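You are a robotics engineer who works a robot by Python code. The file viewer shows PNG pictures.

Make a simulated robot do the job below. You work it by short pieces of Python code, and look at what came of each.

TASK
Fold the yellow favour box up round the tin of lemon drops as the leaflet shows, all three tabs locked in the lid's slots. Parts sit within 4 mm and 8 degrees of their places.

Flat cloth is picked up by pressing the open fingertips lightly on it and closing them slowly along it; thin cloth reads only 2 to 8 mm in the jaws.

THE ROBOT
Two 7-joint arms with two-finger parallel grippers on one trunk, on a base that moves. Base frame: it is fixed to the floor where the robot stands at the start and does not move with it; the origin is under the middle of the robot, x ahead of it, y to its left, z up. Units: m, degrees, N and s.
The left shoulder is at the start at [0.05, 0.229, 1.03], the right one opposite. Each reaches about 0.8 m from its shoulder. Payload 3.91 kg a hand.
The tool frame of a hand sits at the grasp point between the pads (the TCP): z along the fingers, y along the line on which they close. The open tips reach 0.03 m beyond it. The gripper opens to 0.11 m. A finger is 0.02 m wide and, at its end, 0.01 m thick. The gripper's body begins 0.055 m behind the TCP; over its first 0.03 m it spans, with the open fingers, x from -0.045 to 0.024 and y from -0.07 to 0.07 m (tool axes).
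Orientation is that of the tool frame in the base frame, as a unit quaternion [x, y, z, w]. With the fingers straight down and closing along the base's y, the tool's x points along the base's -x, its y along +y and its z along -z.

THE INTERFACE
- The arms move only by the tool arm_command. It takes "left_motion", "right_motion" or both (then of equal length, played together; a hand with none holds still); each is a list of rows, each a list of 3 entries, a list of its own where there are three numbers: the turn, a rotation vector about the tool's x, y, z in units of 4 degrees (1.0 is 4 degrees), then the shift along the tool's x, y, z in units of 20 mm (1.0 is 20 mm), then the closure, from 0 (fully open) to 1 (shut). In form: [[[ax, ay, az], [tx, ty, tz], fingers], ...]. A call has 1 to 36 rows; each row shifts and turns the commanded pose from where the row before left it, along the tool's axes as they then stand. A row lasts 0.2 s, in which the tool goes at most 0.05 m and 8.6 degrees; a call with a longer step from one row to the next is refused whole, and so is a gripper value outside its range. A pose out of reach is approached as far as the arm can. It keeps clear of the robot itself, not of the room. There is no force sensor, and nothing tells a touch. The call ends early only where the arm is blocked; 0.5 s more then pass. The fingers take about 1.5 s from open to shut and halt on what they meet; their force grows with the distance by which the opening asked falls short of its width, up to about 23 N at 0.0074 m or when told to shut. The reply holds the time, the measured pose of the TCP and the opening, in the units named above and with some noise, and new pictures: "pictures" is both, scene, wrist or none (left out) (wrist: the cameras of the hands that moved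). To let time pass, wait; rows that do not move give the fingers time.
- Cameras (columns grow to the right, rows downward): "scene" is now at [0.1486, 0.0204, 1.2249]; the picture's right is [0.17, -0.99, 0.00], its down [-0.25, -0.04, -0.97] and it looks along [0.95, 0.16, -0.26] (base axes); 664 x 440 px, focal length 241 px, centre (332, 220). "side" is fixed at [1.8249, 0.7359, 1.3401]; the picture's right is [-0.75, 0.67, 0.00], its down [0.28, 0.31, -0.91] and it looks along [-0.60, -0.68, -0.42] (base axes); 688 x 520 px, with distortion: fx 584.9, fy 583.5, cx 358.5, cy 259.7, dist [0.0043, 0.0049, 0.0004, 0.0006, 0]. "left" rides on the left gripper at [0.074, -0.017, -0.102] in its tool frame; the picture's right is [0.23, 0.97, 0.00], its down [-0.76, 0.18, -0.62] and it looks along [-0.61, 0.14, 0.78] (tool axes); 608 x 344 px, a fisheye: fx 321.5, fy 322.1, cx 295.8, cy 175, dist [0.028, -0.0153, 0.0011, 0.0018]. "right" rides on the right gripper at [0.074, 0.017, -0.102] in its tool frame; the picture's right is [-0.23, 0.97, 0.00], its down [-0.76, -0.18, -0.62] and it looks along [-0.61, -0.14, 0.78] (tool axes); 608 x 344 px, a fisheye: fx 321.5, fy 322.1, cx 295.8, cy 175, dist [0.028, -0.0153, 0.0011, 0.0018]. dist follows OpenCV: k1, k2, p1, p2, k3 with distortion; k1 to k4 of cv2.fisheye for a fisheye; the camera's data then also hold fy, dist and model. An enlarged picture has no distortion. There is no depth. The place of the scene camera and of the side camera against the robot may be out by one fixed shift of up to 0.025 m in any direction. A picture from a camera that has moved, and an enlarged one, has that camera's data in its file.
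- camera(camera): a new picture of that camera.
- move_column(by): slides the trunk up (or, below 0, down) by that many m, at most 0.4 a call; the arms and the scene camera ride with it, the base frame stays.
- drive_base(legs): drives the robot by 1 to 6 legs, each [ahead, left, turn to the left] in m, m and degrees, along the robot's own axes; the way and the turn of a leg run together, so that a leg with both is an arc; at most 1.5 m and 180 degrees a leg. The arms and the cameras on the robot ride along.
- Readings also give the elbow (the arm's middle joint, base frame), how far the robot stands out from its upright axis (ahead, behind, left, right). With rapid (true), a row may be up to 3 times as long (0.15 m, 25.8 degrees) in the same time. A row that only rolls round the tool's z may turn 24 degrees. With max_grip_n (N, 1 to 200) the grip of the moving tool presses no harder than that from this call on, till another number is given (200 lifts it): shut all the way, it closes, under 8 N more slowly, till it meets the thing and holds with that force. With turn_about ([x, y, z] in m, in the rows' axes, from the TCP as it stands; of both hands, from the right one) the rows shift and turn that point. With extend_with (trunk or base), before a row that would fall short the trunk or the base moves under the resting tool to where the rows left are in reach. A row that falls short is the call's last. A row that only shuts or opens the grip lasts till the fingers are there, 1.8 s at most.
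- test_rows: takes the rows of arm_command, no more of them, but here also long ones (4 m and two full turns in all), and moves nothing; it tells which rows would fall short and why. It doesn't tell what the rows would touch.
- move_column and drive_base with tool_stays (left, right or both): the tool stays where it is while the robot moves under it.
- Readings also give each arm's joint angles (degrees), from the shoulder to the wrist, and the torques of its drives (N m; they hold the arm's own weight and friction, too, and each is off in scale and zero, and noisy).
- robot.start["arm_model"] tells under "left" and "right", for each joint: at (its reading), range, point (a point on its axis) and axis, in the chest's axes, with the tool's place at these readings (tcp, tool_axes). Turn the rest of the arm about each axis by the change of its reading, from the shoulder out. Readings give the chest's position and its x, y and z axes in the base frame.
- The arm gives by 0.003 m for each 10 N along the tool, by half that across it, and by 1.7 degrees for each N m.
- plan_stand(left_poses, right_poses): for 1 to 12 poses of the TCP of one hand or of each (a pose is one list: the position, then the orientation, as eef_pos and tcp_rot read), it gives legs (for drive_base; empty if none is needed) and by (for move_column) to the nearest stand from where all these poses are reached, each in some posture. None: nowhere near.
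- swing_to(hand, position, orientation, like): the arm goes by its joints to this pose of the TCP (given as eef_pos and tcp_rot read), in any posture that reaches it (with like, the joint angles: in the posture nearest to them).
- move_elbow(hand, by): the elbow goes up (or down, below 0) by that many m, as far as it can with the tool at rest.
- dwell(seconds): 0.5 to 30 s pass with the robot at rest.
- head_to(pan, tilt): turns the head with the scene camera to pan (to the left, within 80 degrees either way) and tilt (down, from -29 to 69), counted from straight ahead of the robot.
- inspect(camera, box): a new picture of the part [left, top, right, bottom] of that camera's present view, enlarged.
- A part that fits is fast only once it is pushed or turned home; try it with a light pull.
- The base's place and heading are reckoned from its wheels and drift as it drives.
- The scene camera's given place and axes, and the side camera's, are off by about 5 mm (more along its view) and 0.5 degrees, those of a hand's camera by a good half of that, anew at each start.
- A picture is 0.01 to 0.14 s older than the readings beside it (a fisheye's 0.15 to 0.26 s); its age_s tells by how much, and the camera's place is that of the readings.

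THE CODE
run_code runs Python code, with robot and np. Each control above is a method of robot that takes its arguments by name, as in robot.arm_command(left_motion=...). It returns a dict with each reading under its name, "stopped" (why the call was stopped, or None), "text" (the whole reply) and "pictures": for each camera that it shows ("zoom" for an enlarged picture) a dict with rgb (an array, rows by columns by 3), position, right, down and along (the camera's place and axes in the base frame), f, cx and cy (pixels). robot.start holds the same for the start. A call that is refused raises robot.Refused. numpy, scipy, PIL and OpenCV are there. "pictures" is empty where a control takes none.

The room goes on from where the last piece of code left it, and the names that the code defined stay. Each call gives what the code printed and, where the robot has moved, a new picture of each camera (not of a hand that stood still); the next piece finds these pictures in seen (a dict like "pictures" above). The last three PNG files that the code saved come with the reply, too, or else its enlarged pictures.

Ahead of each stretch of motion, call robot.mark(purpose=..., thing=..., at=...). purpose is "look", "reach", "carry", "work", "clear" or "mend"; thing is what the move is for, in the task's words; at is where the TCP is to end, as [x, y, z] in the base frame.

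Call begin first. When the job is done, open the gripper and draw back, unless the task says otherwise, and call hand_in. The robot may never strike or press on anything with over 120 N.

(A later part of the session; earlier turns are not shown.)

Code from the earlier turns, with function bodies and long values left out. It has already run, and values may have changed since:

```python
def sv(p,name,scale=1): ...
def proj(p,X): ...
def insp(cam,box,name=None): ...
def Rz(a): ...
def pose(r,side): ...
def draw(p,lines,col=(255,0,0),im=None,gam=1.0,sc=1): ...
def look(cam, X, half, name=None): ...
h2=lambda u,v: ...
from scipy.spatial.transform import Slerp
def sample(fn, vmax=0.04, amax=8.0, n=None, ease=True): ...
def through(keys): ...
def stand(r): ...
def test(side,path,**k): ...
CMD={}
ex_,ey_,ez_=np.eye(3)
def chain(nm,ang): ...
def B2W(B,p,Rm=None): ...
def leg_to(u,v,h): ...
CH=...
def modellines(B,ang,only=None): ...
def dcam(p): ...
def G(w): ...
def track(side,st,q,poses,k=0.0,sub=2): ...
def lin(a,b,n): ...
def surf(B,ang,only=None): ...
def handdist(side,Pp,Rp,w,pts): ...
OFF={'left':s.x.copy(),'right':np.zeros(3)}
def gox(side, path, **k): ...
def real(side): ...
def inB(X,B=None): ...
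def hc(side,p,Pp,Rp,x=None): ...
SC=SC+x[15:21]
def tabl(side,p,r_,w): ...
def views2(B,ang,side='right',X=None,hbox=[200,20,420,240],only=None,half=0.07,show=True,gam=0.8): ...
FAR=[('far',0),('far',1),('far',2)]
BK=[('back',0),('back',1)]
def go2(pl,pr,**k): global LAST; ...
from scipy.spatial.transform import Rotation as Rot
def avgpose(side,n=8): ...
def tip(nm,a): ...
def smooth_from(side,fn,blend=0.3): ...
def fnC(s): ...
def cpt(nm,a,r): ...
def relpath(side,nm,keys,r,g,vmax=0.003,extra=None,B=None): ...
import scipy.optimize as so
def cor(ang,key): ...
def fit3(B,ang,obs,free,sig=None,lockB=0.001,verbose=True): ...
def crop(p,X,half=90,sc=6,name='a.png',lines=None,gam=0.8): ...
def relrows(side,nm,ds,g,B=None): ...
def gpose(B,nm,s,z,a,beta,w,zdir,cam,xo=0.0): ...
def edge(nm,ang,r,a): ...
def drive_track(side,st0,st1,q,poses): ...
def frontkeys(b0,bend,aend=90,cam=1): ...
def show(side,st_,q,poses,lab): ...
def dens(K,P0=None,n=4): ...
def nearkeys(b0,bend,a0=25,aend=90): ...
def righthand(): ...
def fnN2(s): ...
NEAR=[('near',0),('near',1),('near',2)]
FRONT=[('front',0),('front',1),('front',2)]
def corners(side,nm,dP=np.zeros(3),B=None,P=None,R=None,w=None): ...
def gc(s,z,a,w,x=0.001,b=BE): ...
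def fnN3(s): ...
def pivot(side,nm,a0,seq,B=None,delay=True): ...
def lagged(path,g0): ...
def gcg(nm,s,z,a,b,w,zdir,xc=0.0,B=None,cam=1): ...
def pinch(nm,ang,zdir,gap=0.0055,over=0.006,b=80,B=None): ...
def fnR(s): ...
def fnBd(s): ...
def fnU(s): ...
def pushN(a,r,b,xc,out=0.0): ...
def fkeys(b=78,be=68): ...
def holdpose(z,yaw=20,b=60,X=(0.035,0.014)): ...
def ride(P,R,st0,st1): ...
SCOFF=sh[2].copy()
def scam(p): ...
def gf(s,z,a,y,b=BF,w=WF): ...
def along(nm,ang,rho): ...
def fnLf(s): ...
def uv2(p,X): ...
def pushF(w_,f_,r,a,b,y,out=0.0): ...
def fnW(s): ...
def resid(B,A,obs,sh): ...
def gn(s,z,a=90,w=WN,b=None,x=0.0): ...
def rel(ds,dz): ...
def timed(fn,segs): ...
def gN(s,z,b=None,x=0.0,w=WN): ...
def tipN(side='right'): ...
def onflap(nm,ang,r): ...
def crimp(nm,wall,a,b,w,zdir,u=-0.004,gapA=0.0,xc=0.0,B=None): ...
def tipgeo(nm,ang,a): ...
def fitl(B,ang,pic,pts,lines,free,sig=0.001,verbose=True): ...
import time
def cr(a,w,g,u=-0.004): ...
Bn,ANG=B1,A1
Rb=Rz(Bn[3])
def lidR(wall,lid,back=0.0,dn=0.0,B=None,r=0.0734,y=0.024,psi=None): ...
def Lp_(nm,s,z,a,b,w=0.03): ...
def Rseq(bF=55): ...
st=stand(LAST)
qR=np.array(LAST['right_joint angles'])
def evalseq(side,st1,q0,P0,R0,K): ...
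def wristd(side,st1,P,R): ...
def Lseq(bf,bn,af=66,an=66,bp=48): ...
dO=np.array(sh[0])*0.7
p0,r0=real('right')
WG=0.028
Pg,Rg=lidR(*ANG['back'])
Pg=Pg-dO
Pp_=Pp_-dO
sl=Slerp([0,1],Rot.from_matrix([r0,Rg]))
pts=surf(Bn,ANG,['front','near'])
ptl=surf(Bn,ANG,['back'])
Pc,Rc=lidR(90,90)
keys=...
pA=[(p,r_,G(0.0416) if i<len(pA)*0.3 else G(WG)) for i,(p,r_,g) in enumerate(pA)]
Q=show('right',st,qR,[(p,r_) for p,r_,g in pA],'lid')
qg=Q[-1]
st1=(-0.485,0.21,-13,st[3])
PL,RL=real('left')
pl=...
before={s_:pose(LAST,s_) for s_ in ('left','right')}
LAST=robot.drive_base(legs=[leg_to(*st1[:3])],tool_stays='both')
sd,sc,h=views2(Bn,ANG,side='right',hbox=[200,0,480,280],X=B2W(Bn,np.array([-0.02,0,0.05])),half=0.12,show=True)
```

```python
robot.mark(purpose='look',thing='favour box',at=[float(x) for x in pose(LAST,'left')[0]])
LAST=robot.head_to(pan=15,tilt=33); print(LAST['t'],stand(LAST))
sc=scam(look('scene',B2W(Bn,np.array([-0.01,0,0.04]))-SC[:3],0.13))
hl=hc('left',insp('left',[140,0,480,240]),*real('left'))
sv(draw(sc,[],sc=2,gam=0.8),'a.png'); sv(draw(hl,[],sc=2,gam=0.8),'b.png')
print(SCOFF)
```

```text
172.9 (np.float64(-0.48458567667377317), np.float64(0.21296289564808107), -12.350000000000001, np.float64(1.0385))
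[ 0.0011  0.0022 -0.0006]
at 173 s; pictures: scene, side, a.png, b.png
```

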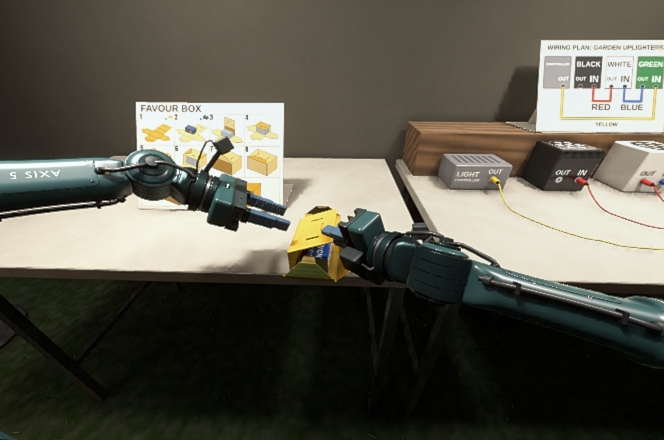

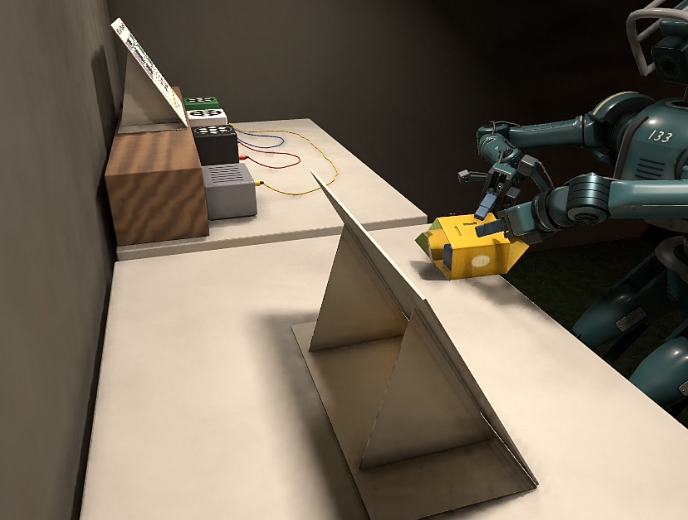

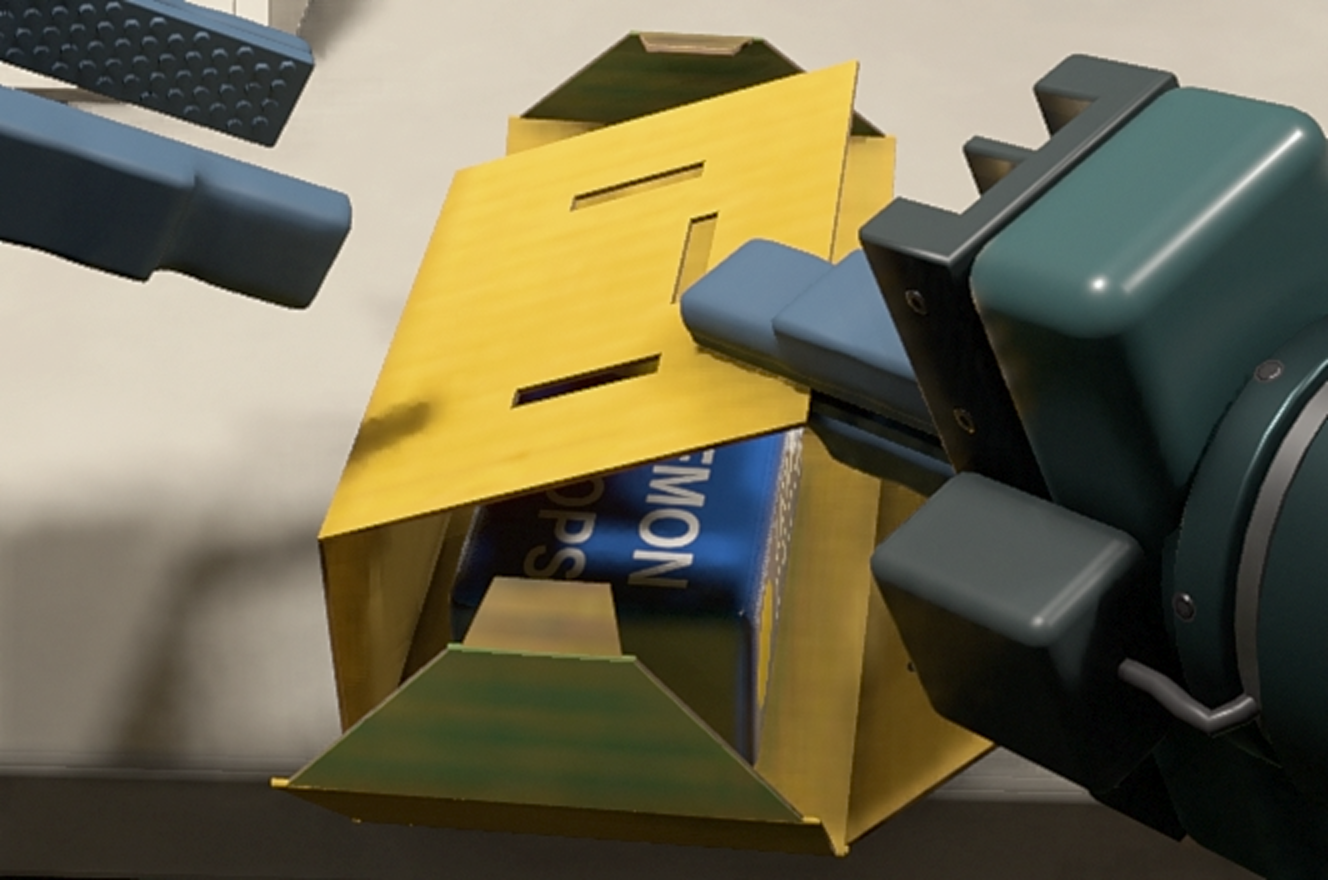

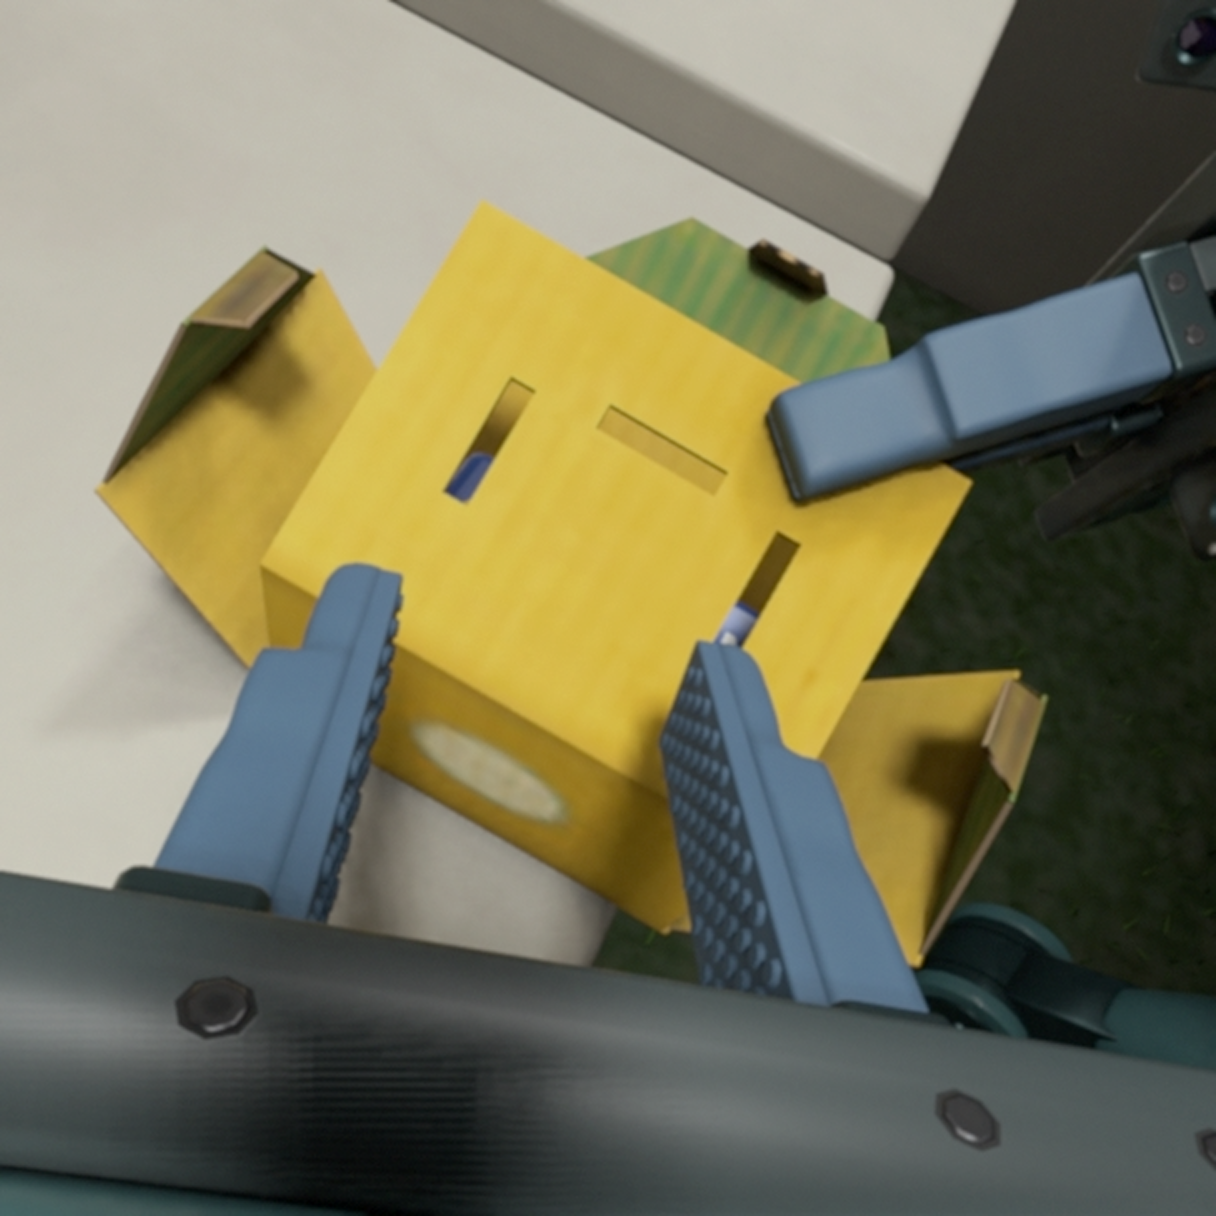

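```python
oS={('base',0):(1116,832),('base',1):(456,914),('far0',1,'m'):(221,649),('far0',2,'m'):(45,449),('far1',1,'m'):(202,426),('far1',2,'m'):(142,363),('far2',1,'o'):(258,386),('far2',2,'o'):(221,351),('front0',1,'m'):(186,342),('front1',1):(307,193),('front2',1,'o'):(428,146),('front2',2,'o'):(518,140),
 ('back1',1,'o'):(944,132),('back1',2,'o'):(311,190),('back1',3,'o'):(491,552),('back1',0,'o'):(1153,482),('sF',1):(607,263),('sF',2):(757,247),('sF',3):(770,267),('sf',0):(594,401),('sf',1):(535,292),('sf',2):(504,295),('near0',2,'m'):(1372,522)}
oC={('back1',0,'o'):(319,538),('back1',1,'o'):(807,424),('back1',2,'o'):(857,61),('back1',3,'o'):(457,171),('far0',1):(510,118),('far0',2):(895,138),('near0',2,'m'):(273,781),('near0',1,'m'):(820,821),('near1',2,'o'):(449,644),('near1',1,'o'):(636,658),('near2',2,'o'):(495,577),('near2',1,'o'):(611,584),('base',3):(843,852),('sn',3):(511,407),('sn',2):(657,372),('sn',1):(661,354),('sf',3):(574,197),('sf',2):(705,161),('sF',1):(717,212),('far1',1,'m'):(633,33),('far1',2,'m'):(760,40)}
oL={('back1',1,'o'):(972,483),('back1',2,'o'):(483,201),('back1',3,'o'):(262,564),('far0',1,'m'):(97,490),('far0',2,'m'):(319,269),('far1',1,'m'):(184,323),('far1',2,'m'):(265,249),('far2',1,'o'):(249,326),('far2',2,'o'):(298,270),('near0',1,'m'):(1019,671),('near0',2,'m'):(920,965),('near1',1,'m'):(1046,697),('near1',2,'m'):(1014,798),('base',0):(667,932),('sf',0):(468,503),('sf',1):(536,391),('sf',2):(513,377),('sf',3):(443,490),('sF',0):(597,427),('sF',1):(611,405),('sF',2):(728,472),('sF',3):(715,495),('sn',1):(777,531),('sn',2):(801,544),('front1',1):(692,217),('front1',2):(883,324)}
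oR={('base',3):(1199,783),('base',0):(802,830),('back0',2):(393,284),('front1',2,'m'):(1143,260)}
for k in ['back0','front1']: print(k,[np.round(np.ravel(proj(h,B2W(Bn,cor(ANG,(k,i)))))*2).astype(int).tolist() for i in range(4)])
def fit4(B,ang,obs,free,sig):
    """first picture = side camera: defines the frame; the others may turn together about the box"""
    nf=len(free)
    def un(x):
        B_=np.array(B,float); B_[[0,1,3]]+=x[:3]; a={k:list(map(float,v)) for k,v in ang.items()}
        for i,(nm,j) in enumerate(free): a[nm][j]+=x[4+i]
        return B_,a,x[3],x[4+nf:].reshape(-1,3)
    def res(x,only=False):
        B_,a,yw,sh=un(x); o=[]
        for i,((p,ob),s_) in enumerate(zip(obs,sh)):
            Bq=B_+np.array([0,0,0,0 if i==0 else yw])
            for k,(u,v) in ob.items(): o+=list(np.ravel(proj(p,B2W(Bq,cor(a,k))-s_))-np.array(h2(u,v)))
        if only: return np.array(o)
        return np.r_[o,(sh/np.array(sig)[:,None]).ravel(),x[4:4+nf]*0.01]
    r=so.least_squares(res,np.zeros(4+nf+3*len(obs)),x_scale=[1e-3,1e-3,1,1]+[1]*nf+[1e-3]*3*len(obs),loss='soft_l1')
    B_,a,yw,sh=un(r.x); e=res(r.x,True)
    print('B',B_.round(4),{k:np.round(v,1).tolist() for k,v in a.items()},'yaw',round(yw,2),'max',np.abs(e).max().round(1),'rms',e.std().round(2),'shift(box)',(sh@Rz(B_[3])*1000).round(1).tolist())
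    return B_,a,yw,sh
B1,A1,yw,sh=fit4(Bn,ANG,[(sd,oS),(sc,oC),(hl,oL),(h,oR)],FAR+NEAR+FRONT[:2]+BK,[0.0003,0.01,0.01,0.01])
```

```text
back0 [[793, 809], [502, 859], [395, 241], [686, 253]]
front1 [[856, -571], [865, -616], [1062, 282], [1140, 729]]
B [ 0.9573  0.0883  0.8492 62.5537] {'back': [89.9, 69.7], 'front': [46.2, -3.4, 87.0], 'near': [51.7, 50.3, 57.8], 'far': [51.1, 51.8, 64.0]} yaw 0.52 max 4.3 rms 1.05 shift(box) [[0.0, -0.0, -0.2], [-5.5, 0.4, 1.3], [-3.8, 0.5, 0.7], [-6.3, -1.0, 0.1]]
at 173 s; pictures: none, as the robot has not moved
```

```python
_dcam0=dcam if '_dcam0' not in globals() else _dcam0
YAWC=(np.array(B1[:3]),yw)
def dcam(p):
    q=dict(_dcam0(p)); Rm=Rz(YAWC[1]); q['position']=YAWC[0]+Rm@(np.array(q['position'])-YAWC[0])
    for k in ('right','down','along'): q[k]=Rm@np.array(q[k])
    return q
Bn=B1+np.array([0,0,0,yw]); ANG=A1; Rb=Rz(Bn[3]); ANG['near'][2]=56
SCOFF=SCOFF+sh[1]; OFF['left']=OFF['left']+sh[2]; OFF['right']=OFF['right']+sh[3]; print(OFF,SCOFF)
def lidframe(B,wl):
    pts,ds=chain('back',wl); d=ds[1]; return B2W(B,pts[1],np.column_stack([d,ey_,np.cross(d,ey_)]))
def lidmove(wl0,wl1,P,R,B=None):
    B=Bn if B is None else B
    p0,r0=lidframe(B,wl0); p1,r1=lidframe(B,wl1); M=r1@r0.T
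    return p1+M@(P-p0),M@R
PR,RR=real('right'); PL,RL=real('left')
print('tip in box',inB(PR+RR[:,2]*0.03),(Rb.T@RR).round(3))
wl0=np.array(ANG['back']); wl1=np.array([89.7,90.3])
pr=sample(lambda s:(*lidmove(wl0,wl0+(wl1-wl0)*s,PR,RR),1.0),n=6)
A2=dict(ANG); A2['back']=list(wl1)
pts=surf(Bn,A2,['front','near']); print(handdist('right',*pr[-1][:2],0.0013,pts),inB(pr[-1][0]+pr[-1][1][:,2]*0.03),(Rb.T@pr[-1][1]).round(3))
AFAR,BFAR,W0=66,55,0.046
print(tipgeo('far',ANG['far'],AFAR),tipgeo('far',[62,51.8,64],AFAR))
Pe,Re=crimp('far',ANG['far'][0],AFAR,BFAR,W0,-ex_,u=-0.002,gapA=0.007)
upv=Rb@(np.cos(np.radians(AFAR))*CH['far'][0]+np.sin(np.radians(AFAR))*ez_)
sl=Slerp([0,1],Rot.from_matrix([RL,Re]))
keys=[(0,PL,RL,G(0.0443)),(0.45,B2W(Bn,np.array([0.062,-0.072,0.128])),sl(0.7).as_matrix(),G(0.0443)),(0.75,Pe+upv*0.026+Rb@ex_*0.018,Re,G(0.0443)),(1,Pe,Re,G(0.0443))]
pl=sample(through(keys),vmax=0.02,amax=7)
ptsA=surf(Bn,A2); ptsB=surf(Bn,ANG)
for i,(p,r_,g) in enumerate(pl): print(inB(p)[0],handdist('left',p,r_,0.0443,ptsA),min(handdist('left',p,r_,0.0443,ptsB).values()),tabl('left',p,r_,0.0443))
st=stand(LAST)
Q=show('left',st,LAST['left_joint angles'],[(p-OFF['left'],r_) for p,r_,g in pl],'L'); Q=show('right',st,LAST['right_joint angles'],[(p-OFF['right'],r_) for p,r_,g in pr],'R')
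test('left',[(p-OFF['left'],r_,g) for p,r_,g in pl])
```

```text
{'left': array([-0.0026, -0.    , -0.0005]), 'right': array([-0.0048, -0.0035, -0.0013])} [-0.0018 -0.0025  0.0007]
tip in box [[-24.2  23.1  91.1]] [[-0.631 -0.345  0.695]
 [-0.741  0.001 -0.672]
 [ 0.231 -0.938 -0.257]]
{'body': 14.3, 'cam': 58.3, 'f+': 3.6, 'f-': 18.0} [[-28.6  23.1  65.2]] [[-0.672  0.003  0.741]
 [-0.741  0.001 -0.672]
 [-0.003 -1.     0.001]]
[[16.2, 21.6], [27.8, 19.4]] [[20.0, 18.1], [31.0, 13.8]]
[ 81.5   4.3 122.1] {'body': 99.8, 'cam': 178.0, 'f+': 34.4, 'f-': 40.6} 34.3 98.8
[ 78.8 -14.7 125.2] {'body': 102.5, 'cam': 180.3, 'f+': 38.3, 'f-': 39.7} 38.0 99.7
[ 75.1 -33.7 127. ] {'body': 107.9, 'cam': 180.0, 'f+': 40.9, 'f-': 37.5} 37.6 99.4
[ 69.9 -52.4 127.8] {'body': 108.3, 'cam': 177.9, 'f+': 42.9, 'f-': 37.3} 37.4 98.1
[ 62.7 -70.5 128. ] {'body': 104.3, 'cam': 172.8, 'f+': 45.2, 'f-': 34.3} 34.3 96.1
[ 53.8 -87.1 123.8] {'body': 97.2, 'cam': 165.9, 'f+': 42.6, 'f-': 25.5} 25.5 90.7
[  44.6 -101.3  114.1] {'body': 88.3, 'cam': 156.4, 'f+': 27.4, 'f-': 19.1} 19.1 80.1
[  34.6 -110.1  100.5] {'body': 74.3, 'cam': 143.3, 'f+': 10.6, 'f-': 20.5} 10.6 65.5
[  23.2 -104.9   86. ] {'body': 56.2, 'cam': 124.7, 'f+': 6.8, 'f-': 12.1} 6.3 51.0
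[ 18.8 -98.9  79.8] {'body': 48.0, 'cam': 115.5, 'f+': 5.0, 'f-': 7.3} 2.8 44.9
L margin [38, 49, 11, 29, 135, 24, 102] min|j6| 34.0 maxstep 13.0 fore 133.0 end [100, 28, -122, 40, -4, 84, -70]
R margin [94, 49, 63, 31, 143, 82, 129] min|j6| 20.0 maxstep 6.0 fore 99.0 end [52, 26, -70, 110, 1, -20, -34]
every row is in reach
at 173 s; pictures: scene, side
```

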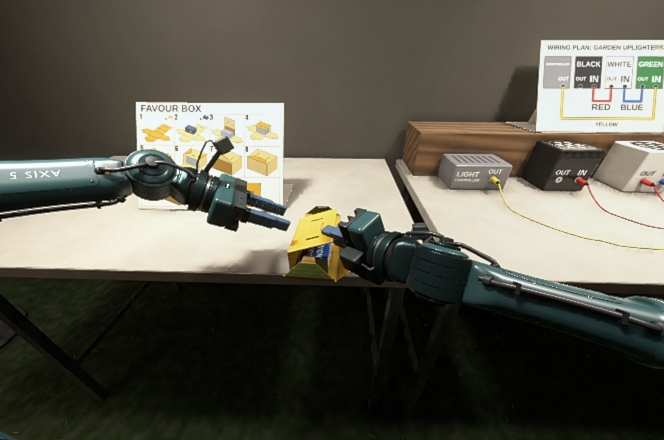

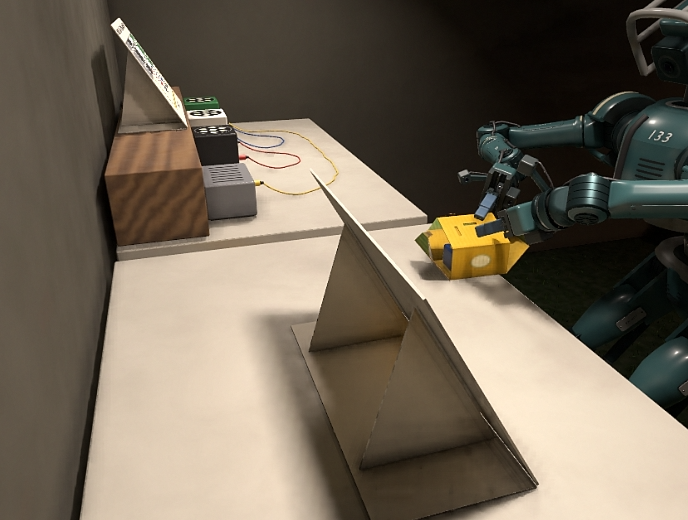

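```python
Ps=Pe+upv*0.007
keys=[(0,PL,RL,G(0.0443)),(0.47,B2W(Bn,np.array([0.062,-0.072,0.128])),sl(0.7).as_matrix(),G(0.0443)),(0.78,Pe+upv*0.028+Rb@ex_*0.016,Re,G(0.0443)),(1,Ps,Re,G(0.0443))]
pl=sample(through(keys),vmax=0.02,amax=7)
for s_ in ('left','right'): CMD[s_]=pose(LAST,s_)
robot.mark(purpose='mend',thing='lid and far side tab of the favour box',at=[float(x) for x in Ps-OFF['left']])
go2(pl,pr)
ANG['back']=list(wl1)
Xc=B2W(Bn,np.array([0,-0.06,0.06]))
sd,sc,hl=views2(Bn,ANG,side='left',hbox=[190,40,420,270],X=Xc,half=0.09,show=True)
hr=hc('right',insp('right',[200,0,480,280]),*real('right')); sv(draw(hr,modellines(Bn,ANG),sc=2,gam=0.7),'b.png')
```

```text
stopped None
left [1.0594 0.0587 0.9372] err mm [ 0.3 -0.4  1.3] w 0.0443 [98.4, 28.7, -114.5, 38.6, -10.4, 85.5, -66.8]
right [0.9004 0.0661 0.9141] err mm [-0.1 -0.  -1.6] w 0.0008 [53.2, 25.8, -70.3, 109.6, 2.8, -20.8, -35.1]
at 176 s; pictures: scene, right, left, side, a.png, c.png, b.png
```

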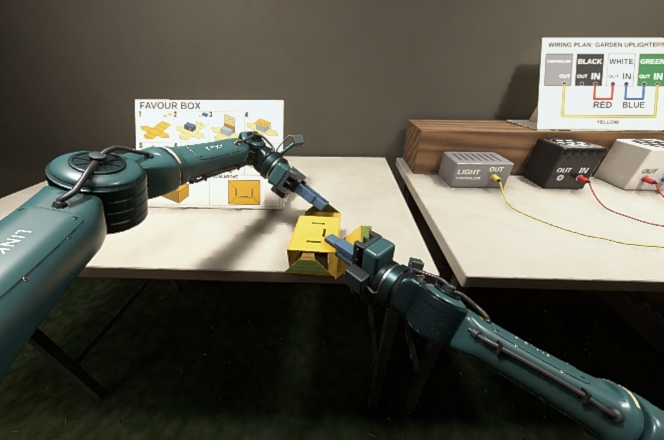

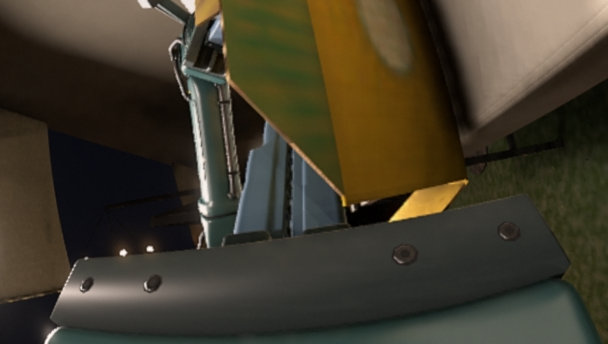

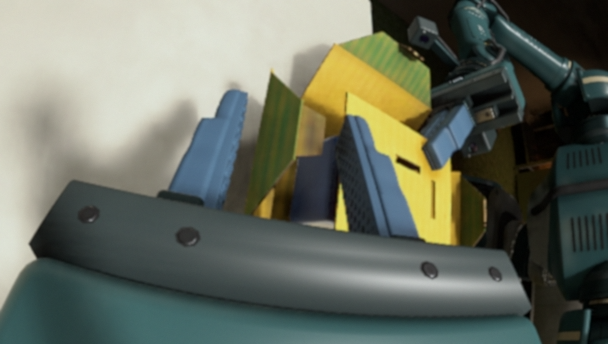

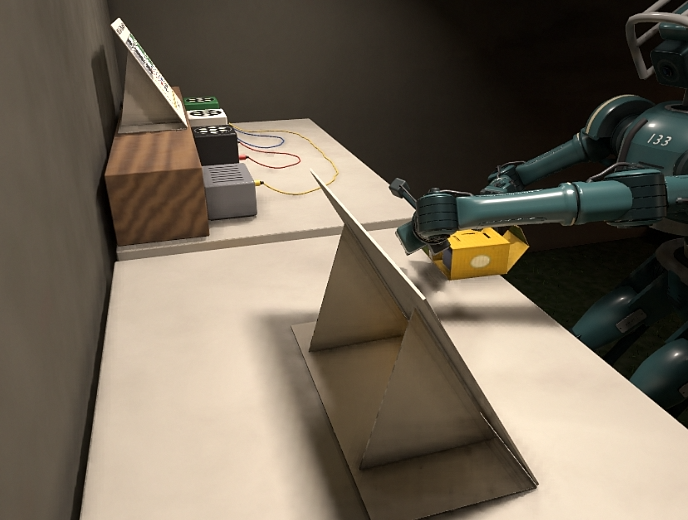

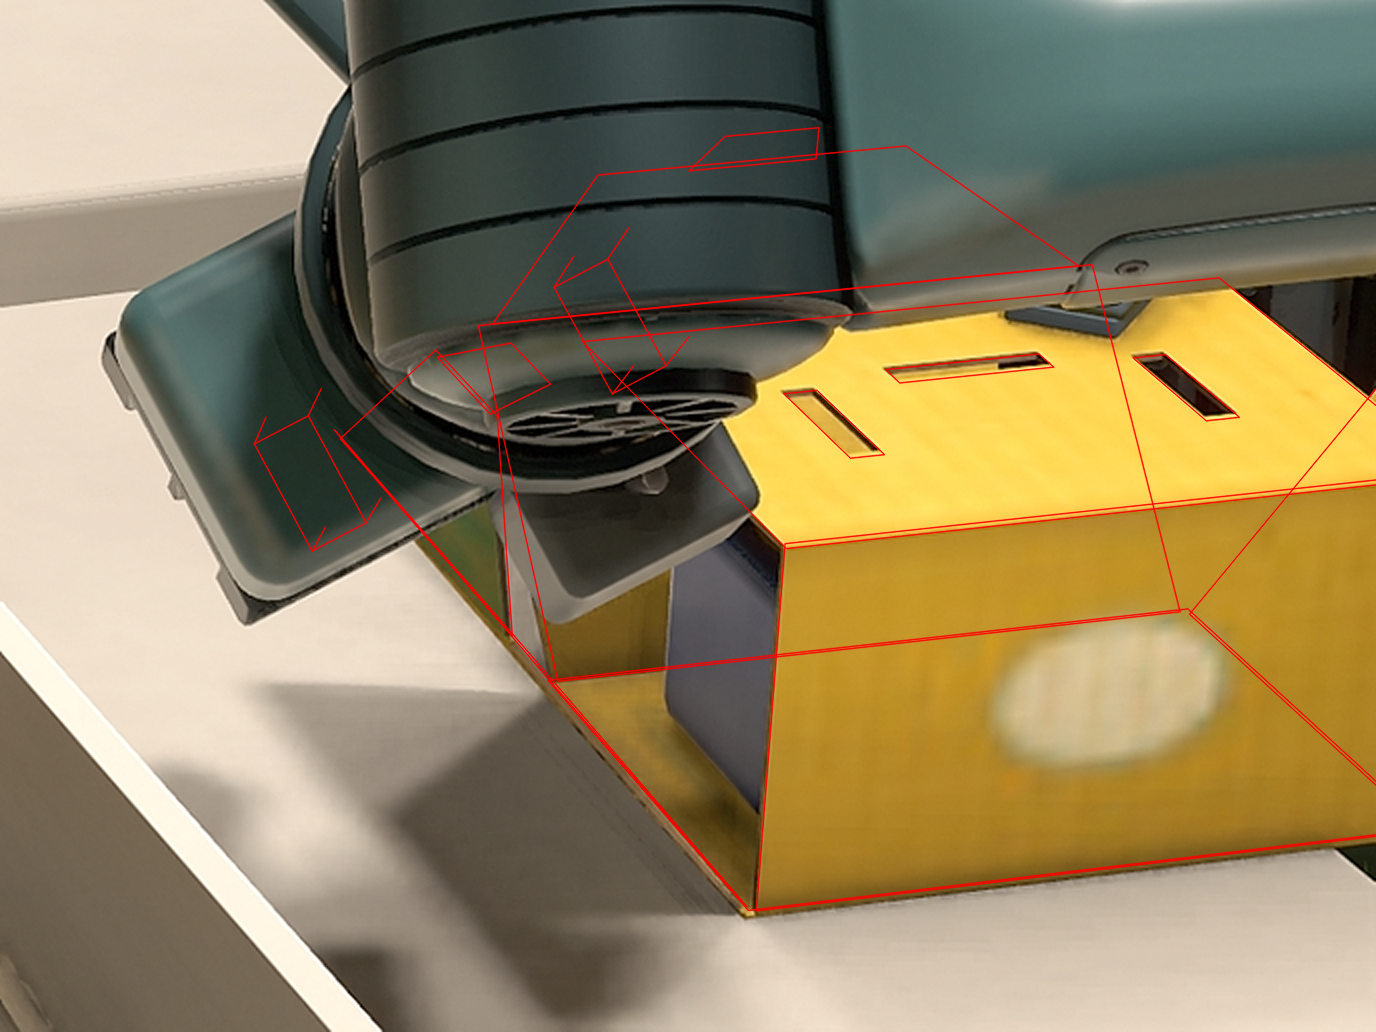

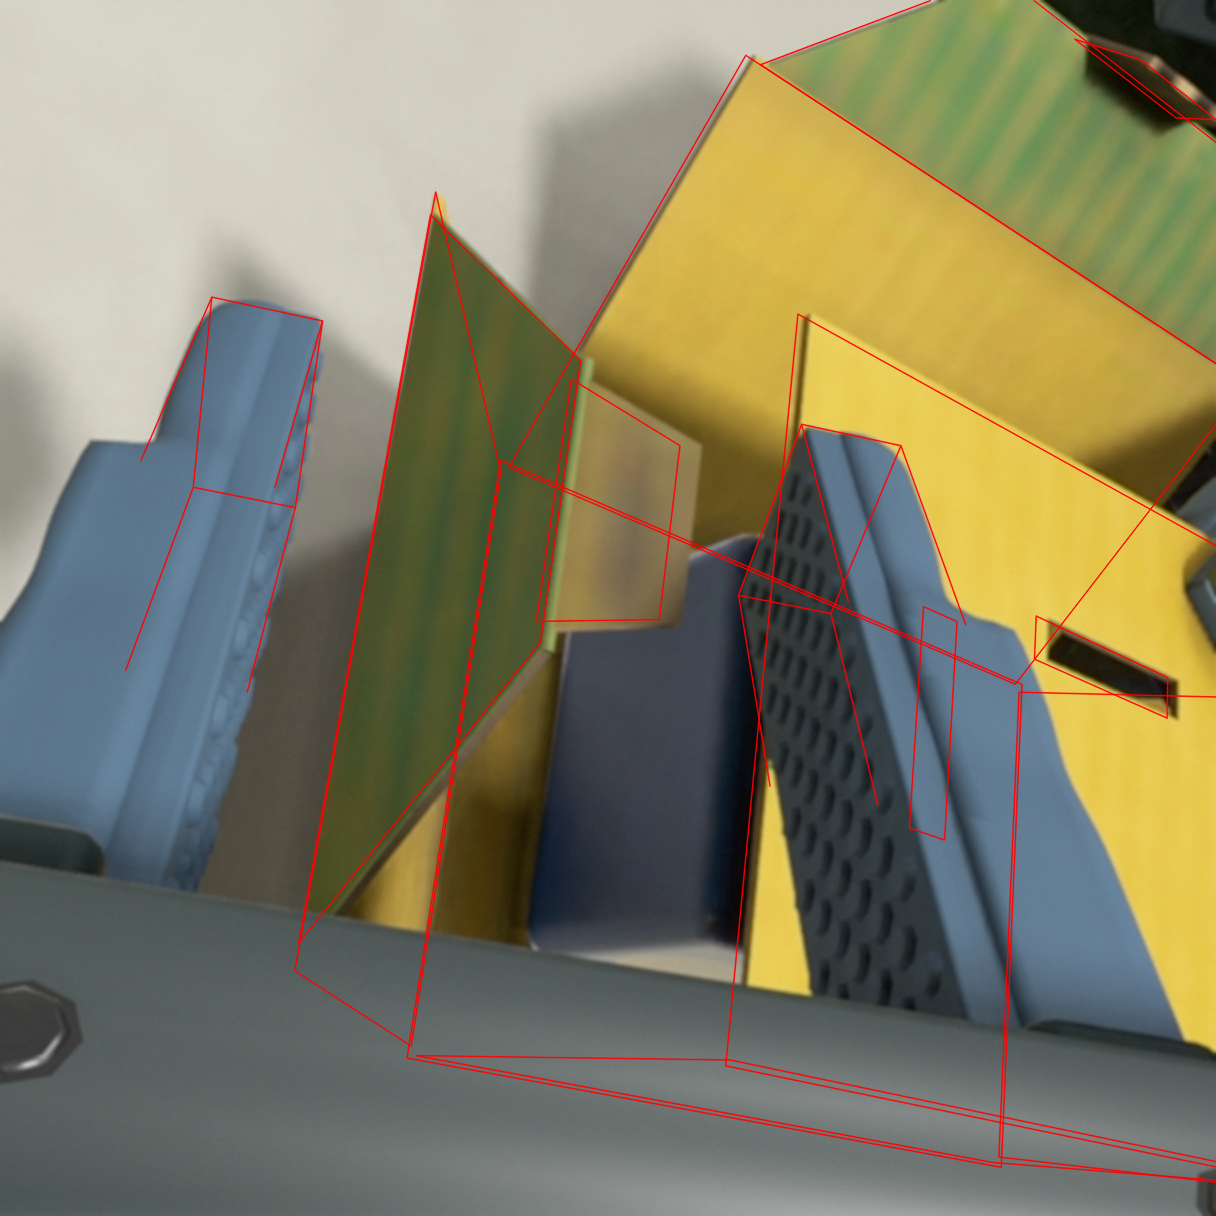

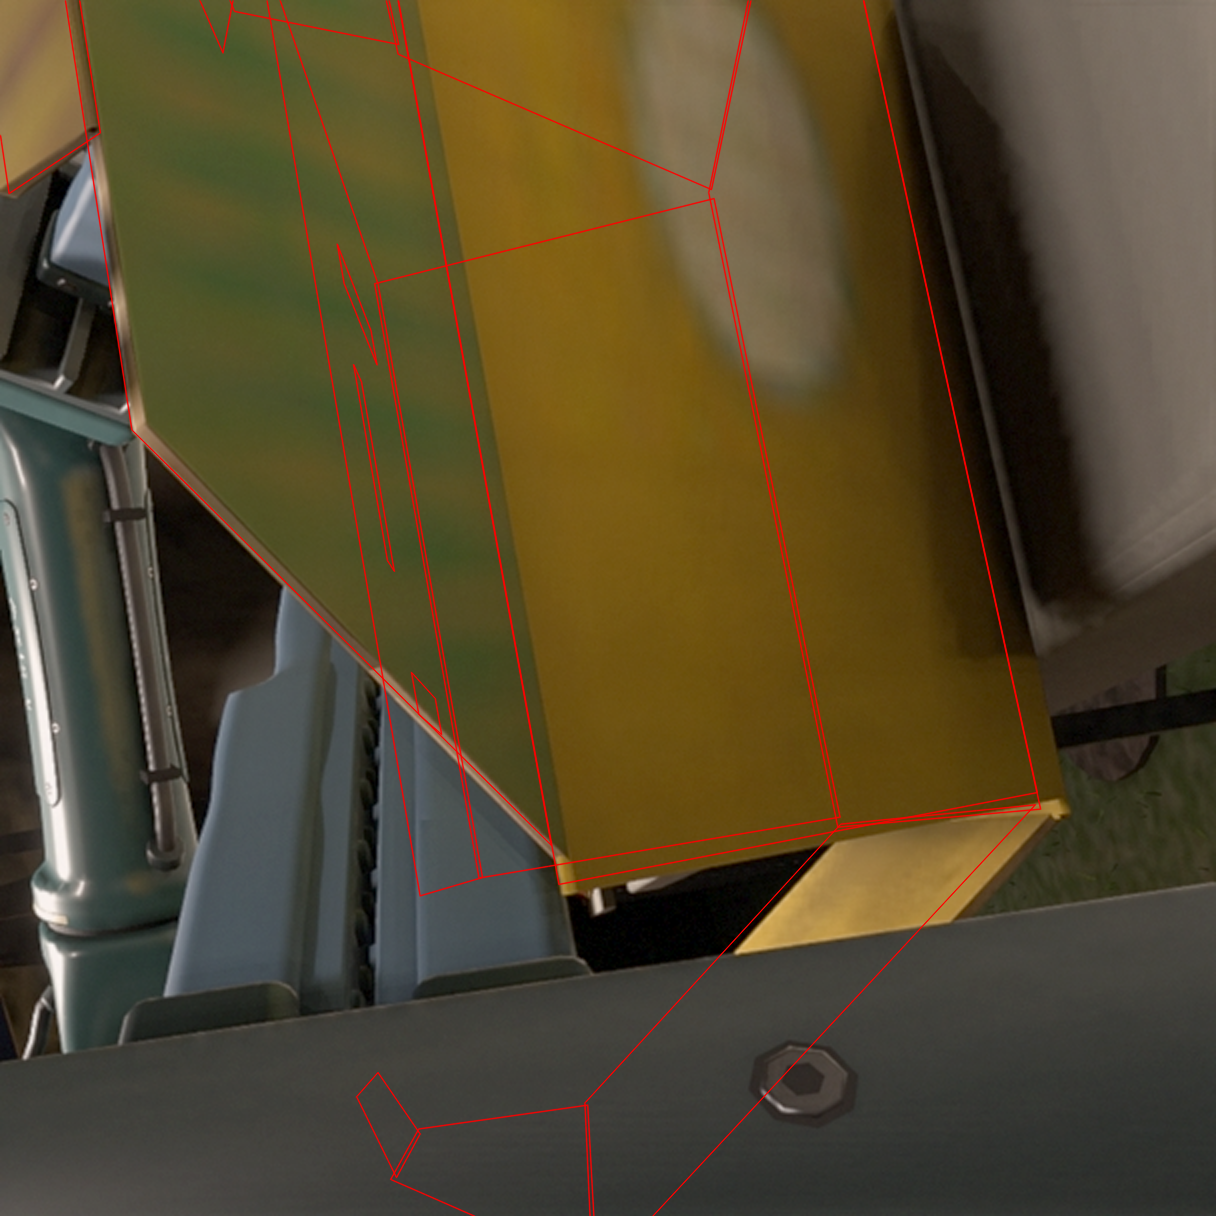

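```python
oS={('base',1):(745,914),('back1',3,'o'):(784,544),('back1',1,'o'):(1226,280),('sF',1):(885,367),('sF',2):(1041,351),('sf',1):(813,388),('sf',2):(782,391),('sn',1):(1132,354),('sn',2):(1163,352),('far0',0):(553,682)}
oL={('far0',2,'m'):(439,194),('far1',2,'o'):(588,359),('far1',1,'o'):(547,650),('far2',2,'o'):(701,446),('far2',1,'o'):(682,626),('back1',2,'o'):(810,316),('front0',1):(756,57),('sF',1):(1048,622),('sF',2):(1178,682),('sF',0):(1047,659)}
oS.pop(('far0',0))
B1,A1,sh=fit3(Bn,ANG,[(sd,oS),(hl,oL)],FAR+BK,sig=[0.0003,0.003],lockB=0.001)
sv(draw(sc,modellines(B1,A1),sc=2,gam=0.8),'a.png')
```

```text
B [ 0.9584  0.0893  0.8492 62.7319] {'back': [90.1, 90.5], 'front': [46.2, -3.4, 87.0], 'near': [51.7, 50.3, 56.0], 'far': [51.4, 53.0, 62.2]} maxres 2.7 shift(box) [[-0.0, 0.0, -0.1], [-0.2, -0.5, -1.4]]
at 176 s; pictures: a.png
```

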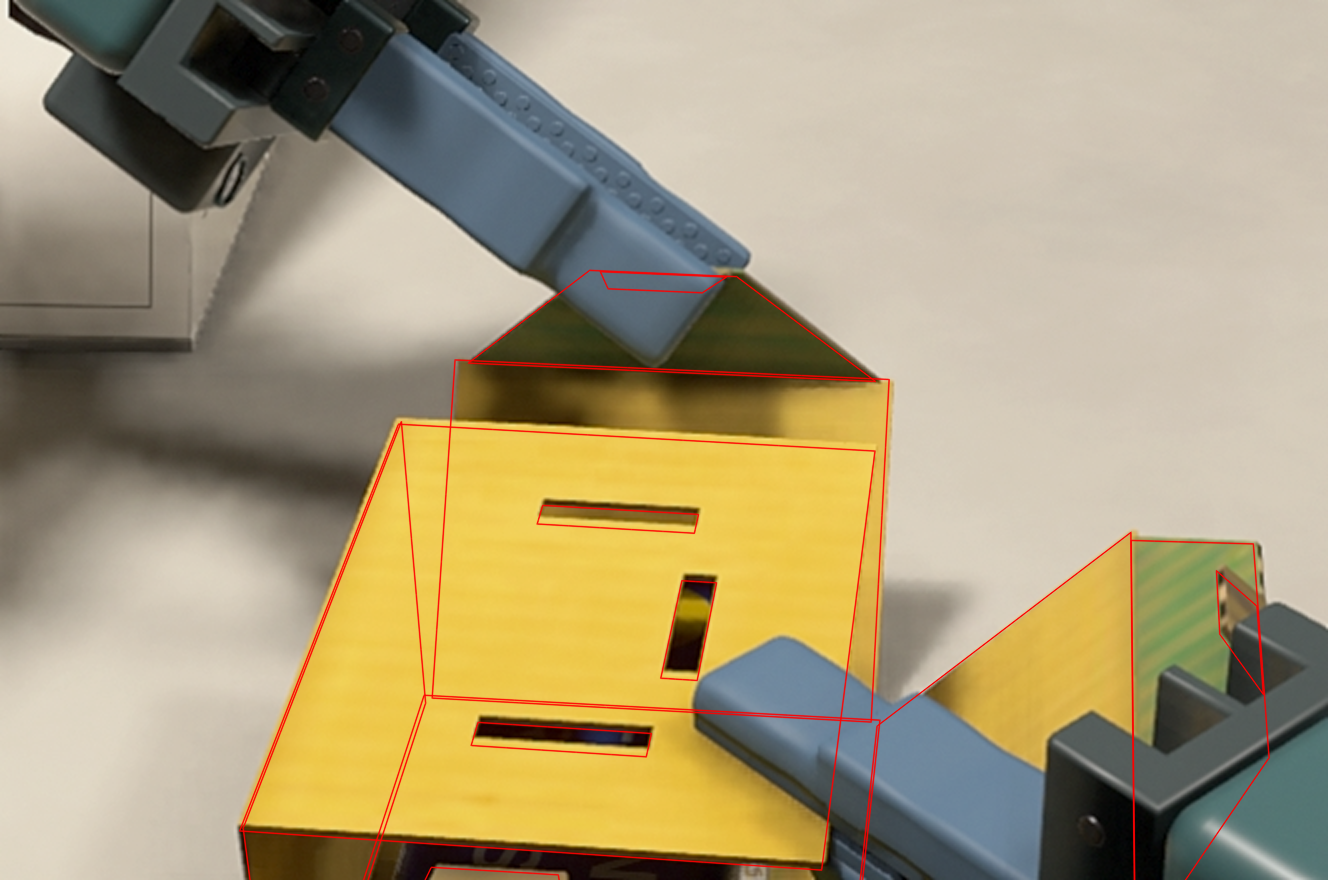

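```python
Bn,ANG=B1,A1; Rb=Rz(Bn[3]); OFF['left']=OFF['left']+sh[1]
def crL(nm,wall,a,b,w,u=-0.003,g=0.0): return (*crimp(nm,wall,a,b,w,-ex_,u=u,gapA=g),G(w))
print(tipgeo('far',[60,53,62.2],AFAR))
seq=[crL('far',51.4,AFAR,BFAR,0.0443,0.001,0.0045),crL('far',52,AFAR,BFAR,0.0443,-0.003,0.001),crL('far',57,AFAR,BFAR,0.0443)]+[crL('far',60,AFAR,BFAR,w_) for w_ in (0.036,0.028,0.020,0.012,0.0034)]
pC=lagged(seq,G(0.0443))
pts=surf(Bn,ANG,['back']); print([min(handdist('left',p,r_,0.11*(1-g),pts).values()) for p,r_,g in pC+seq])
robot.mark(purpose='work',thing='far side tab of the favour box (crease it square)',at=[float(x) for x in pC[-1][0]-OFF['left']])
gox('left',pC,max_grip_n=12)
time.sleep(0.4)
A_=dict(ANG); A_['far']=[60,8,168]
sd,sc,hl=views2(Bn,A_,side='left',hbox=[210,70,380,240],X=Xc,half=0.07,show=False)
sv(draw(hl,[],sc=2,gam=0.6),'a.png')
```

```text
[[19.7, 18.4], [30.9, 14.5]]
[8.4, 4.6, 7.4, 7.7, 6.2, 6.3, 10.9, 18.3, 22.4, 8.4, 4.6, 7.4, 6.3, 6.2, 7.9, 14.3, 22.4]
left rows 9 stopped None t 178.9 P [1.058  0.0592 0.9298] err mm [-2.6 -0.2 -0.4] deg [ 0.1  0.1 -0.1] w 0.0099 q [97.4, 28.3, -114.0, 37.7, -11.1, 86.2, -67.2]
at 179 s; pictures: scene, left, side, b.png, c.png, a.png
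```

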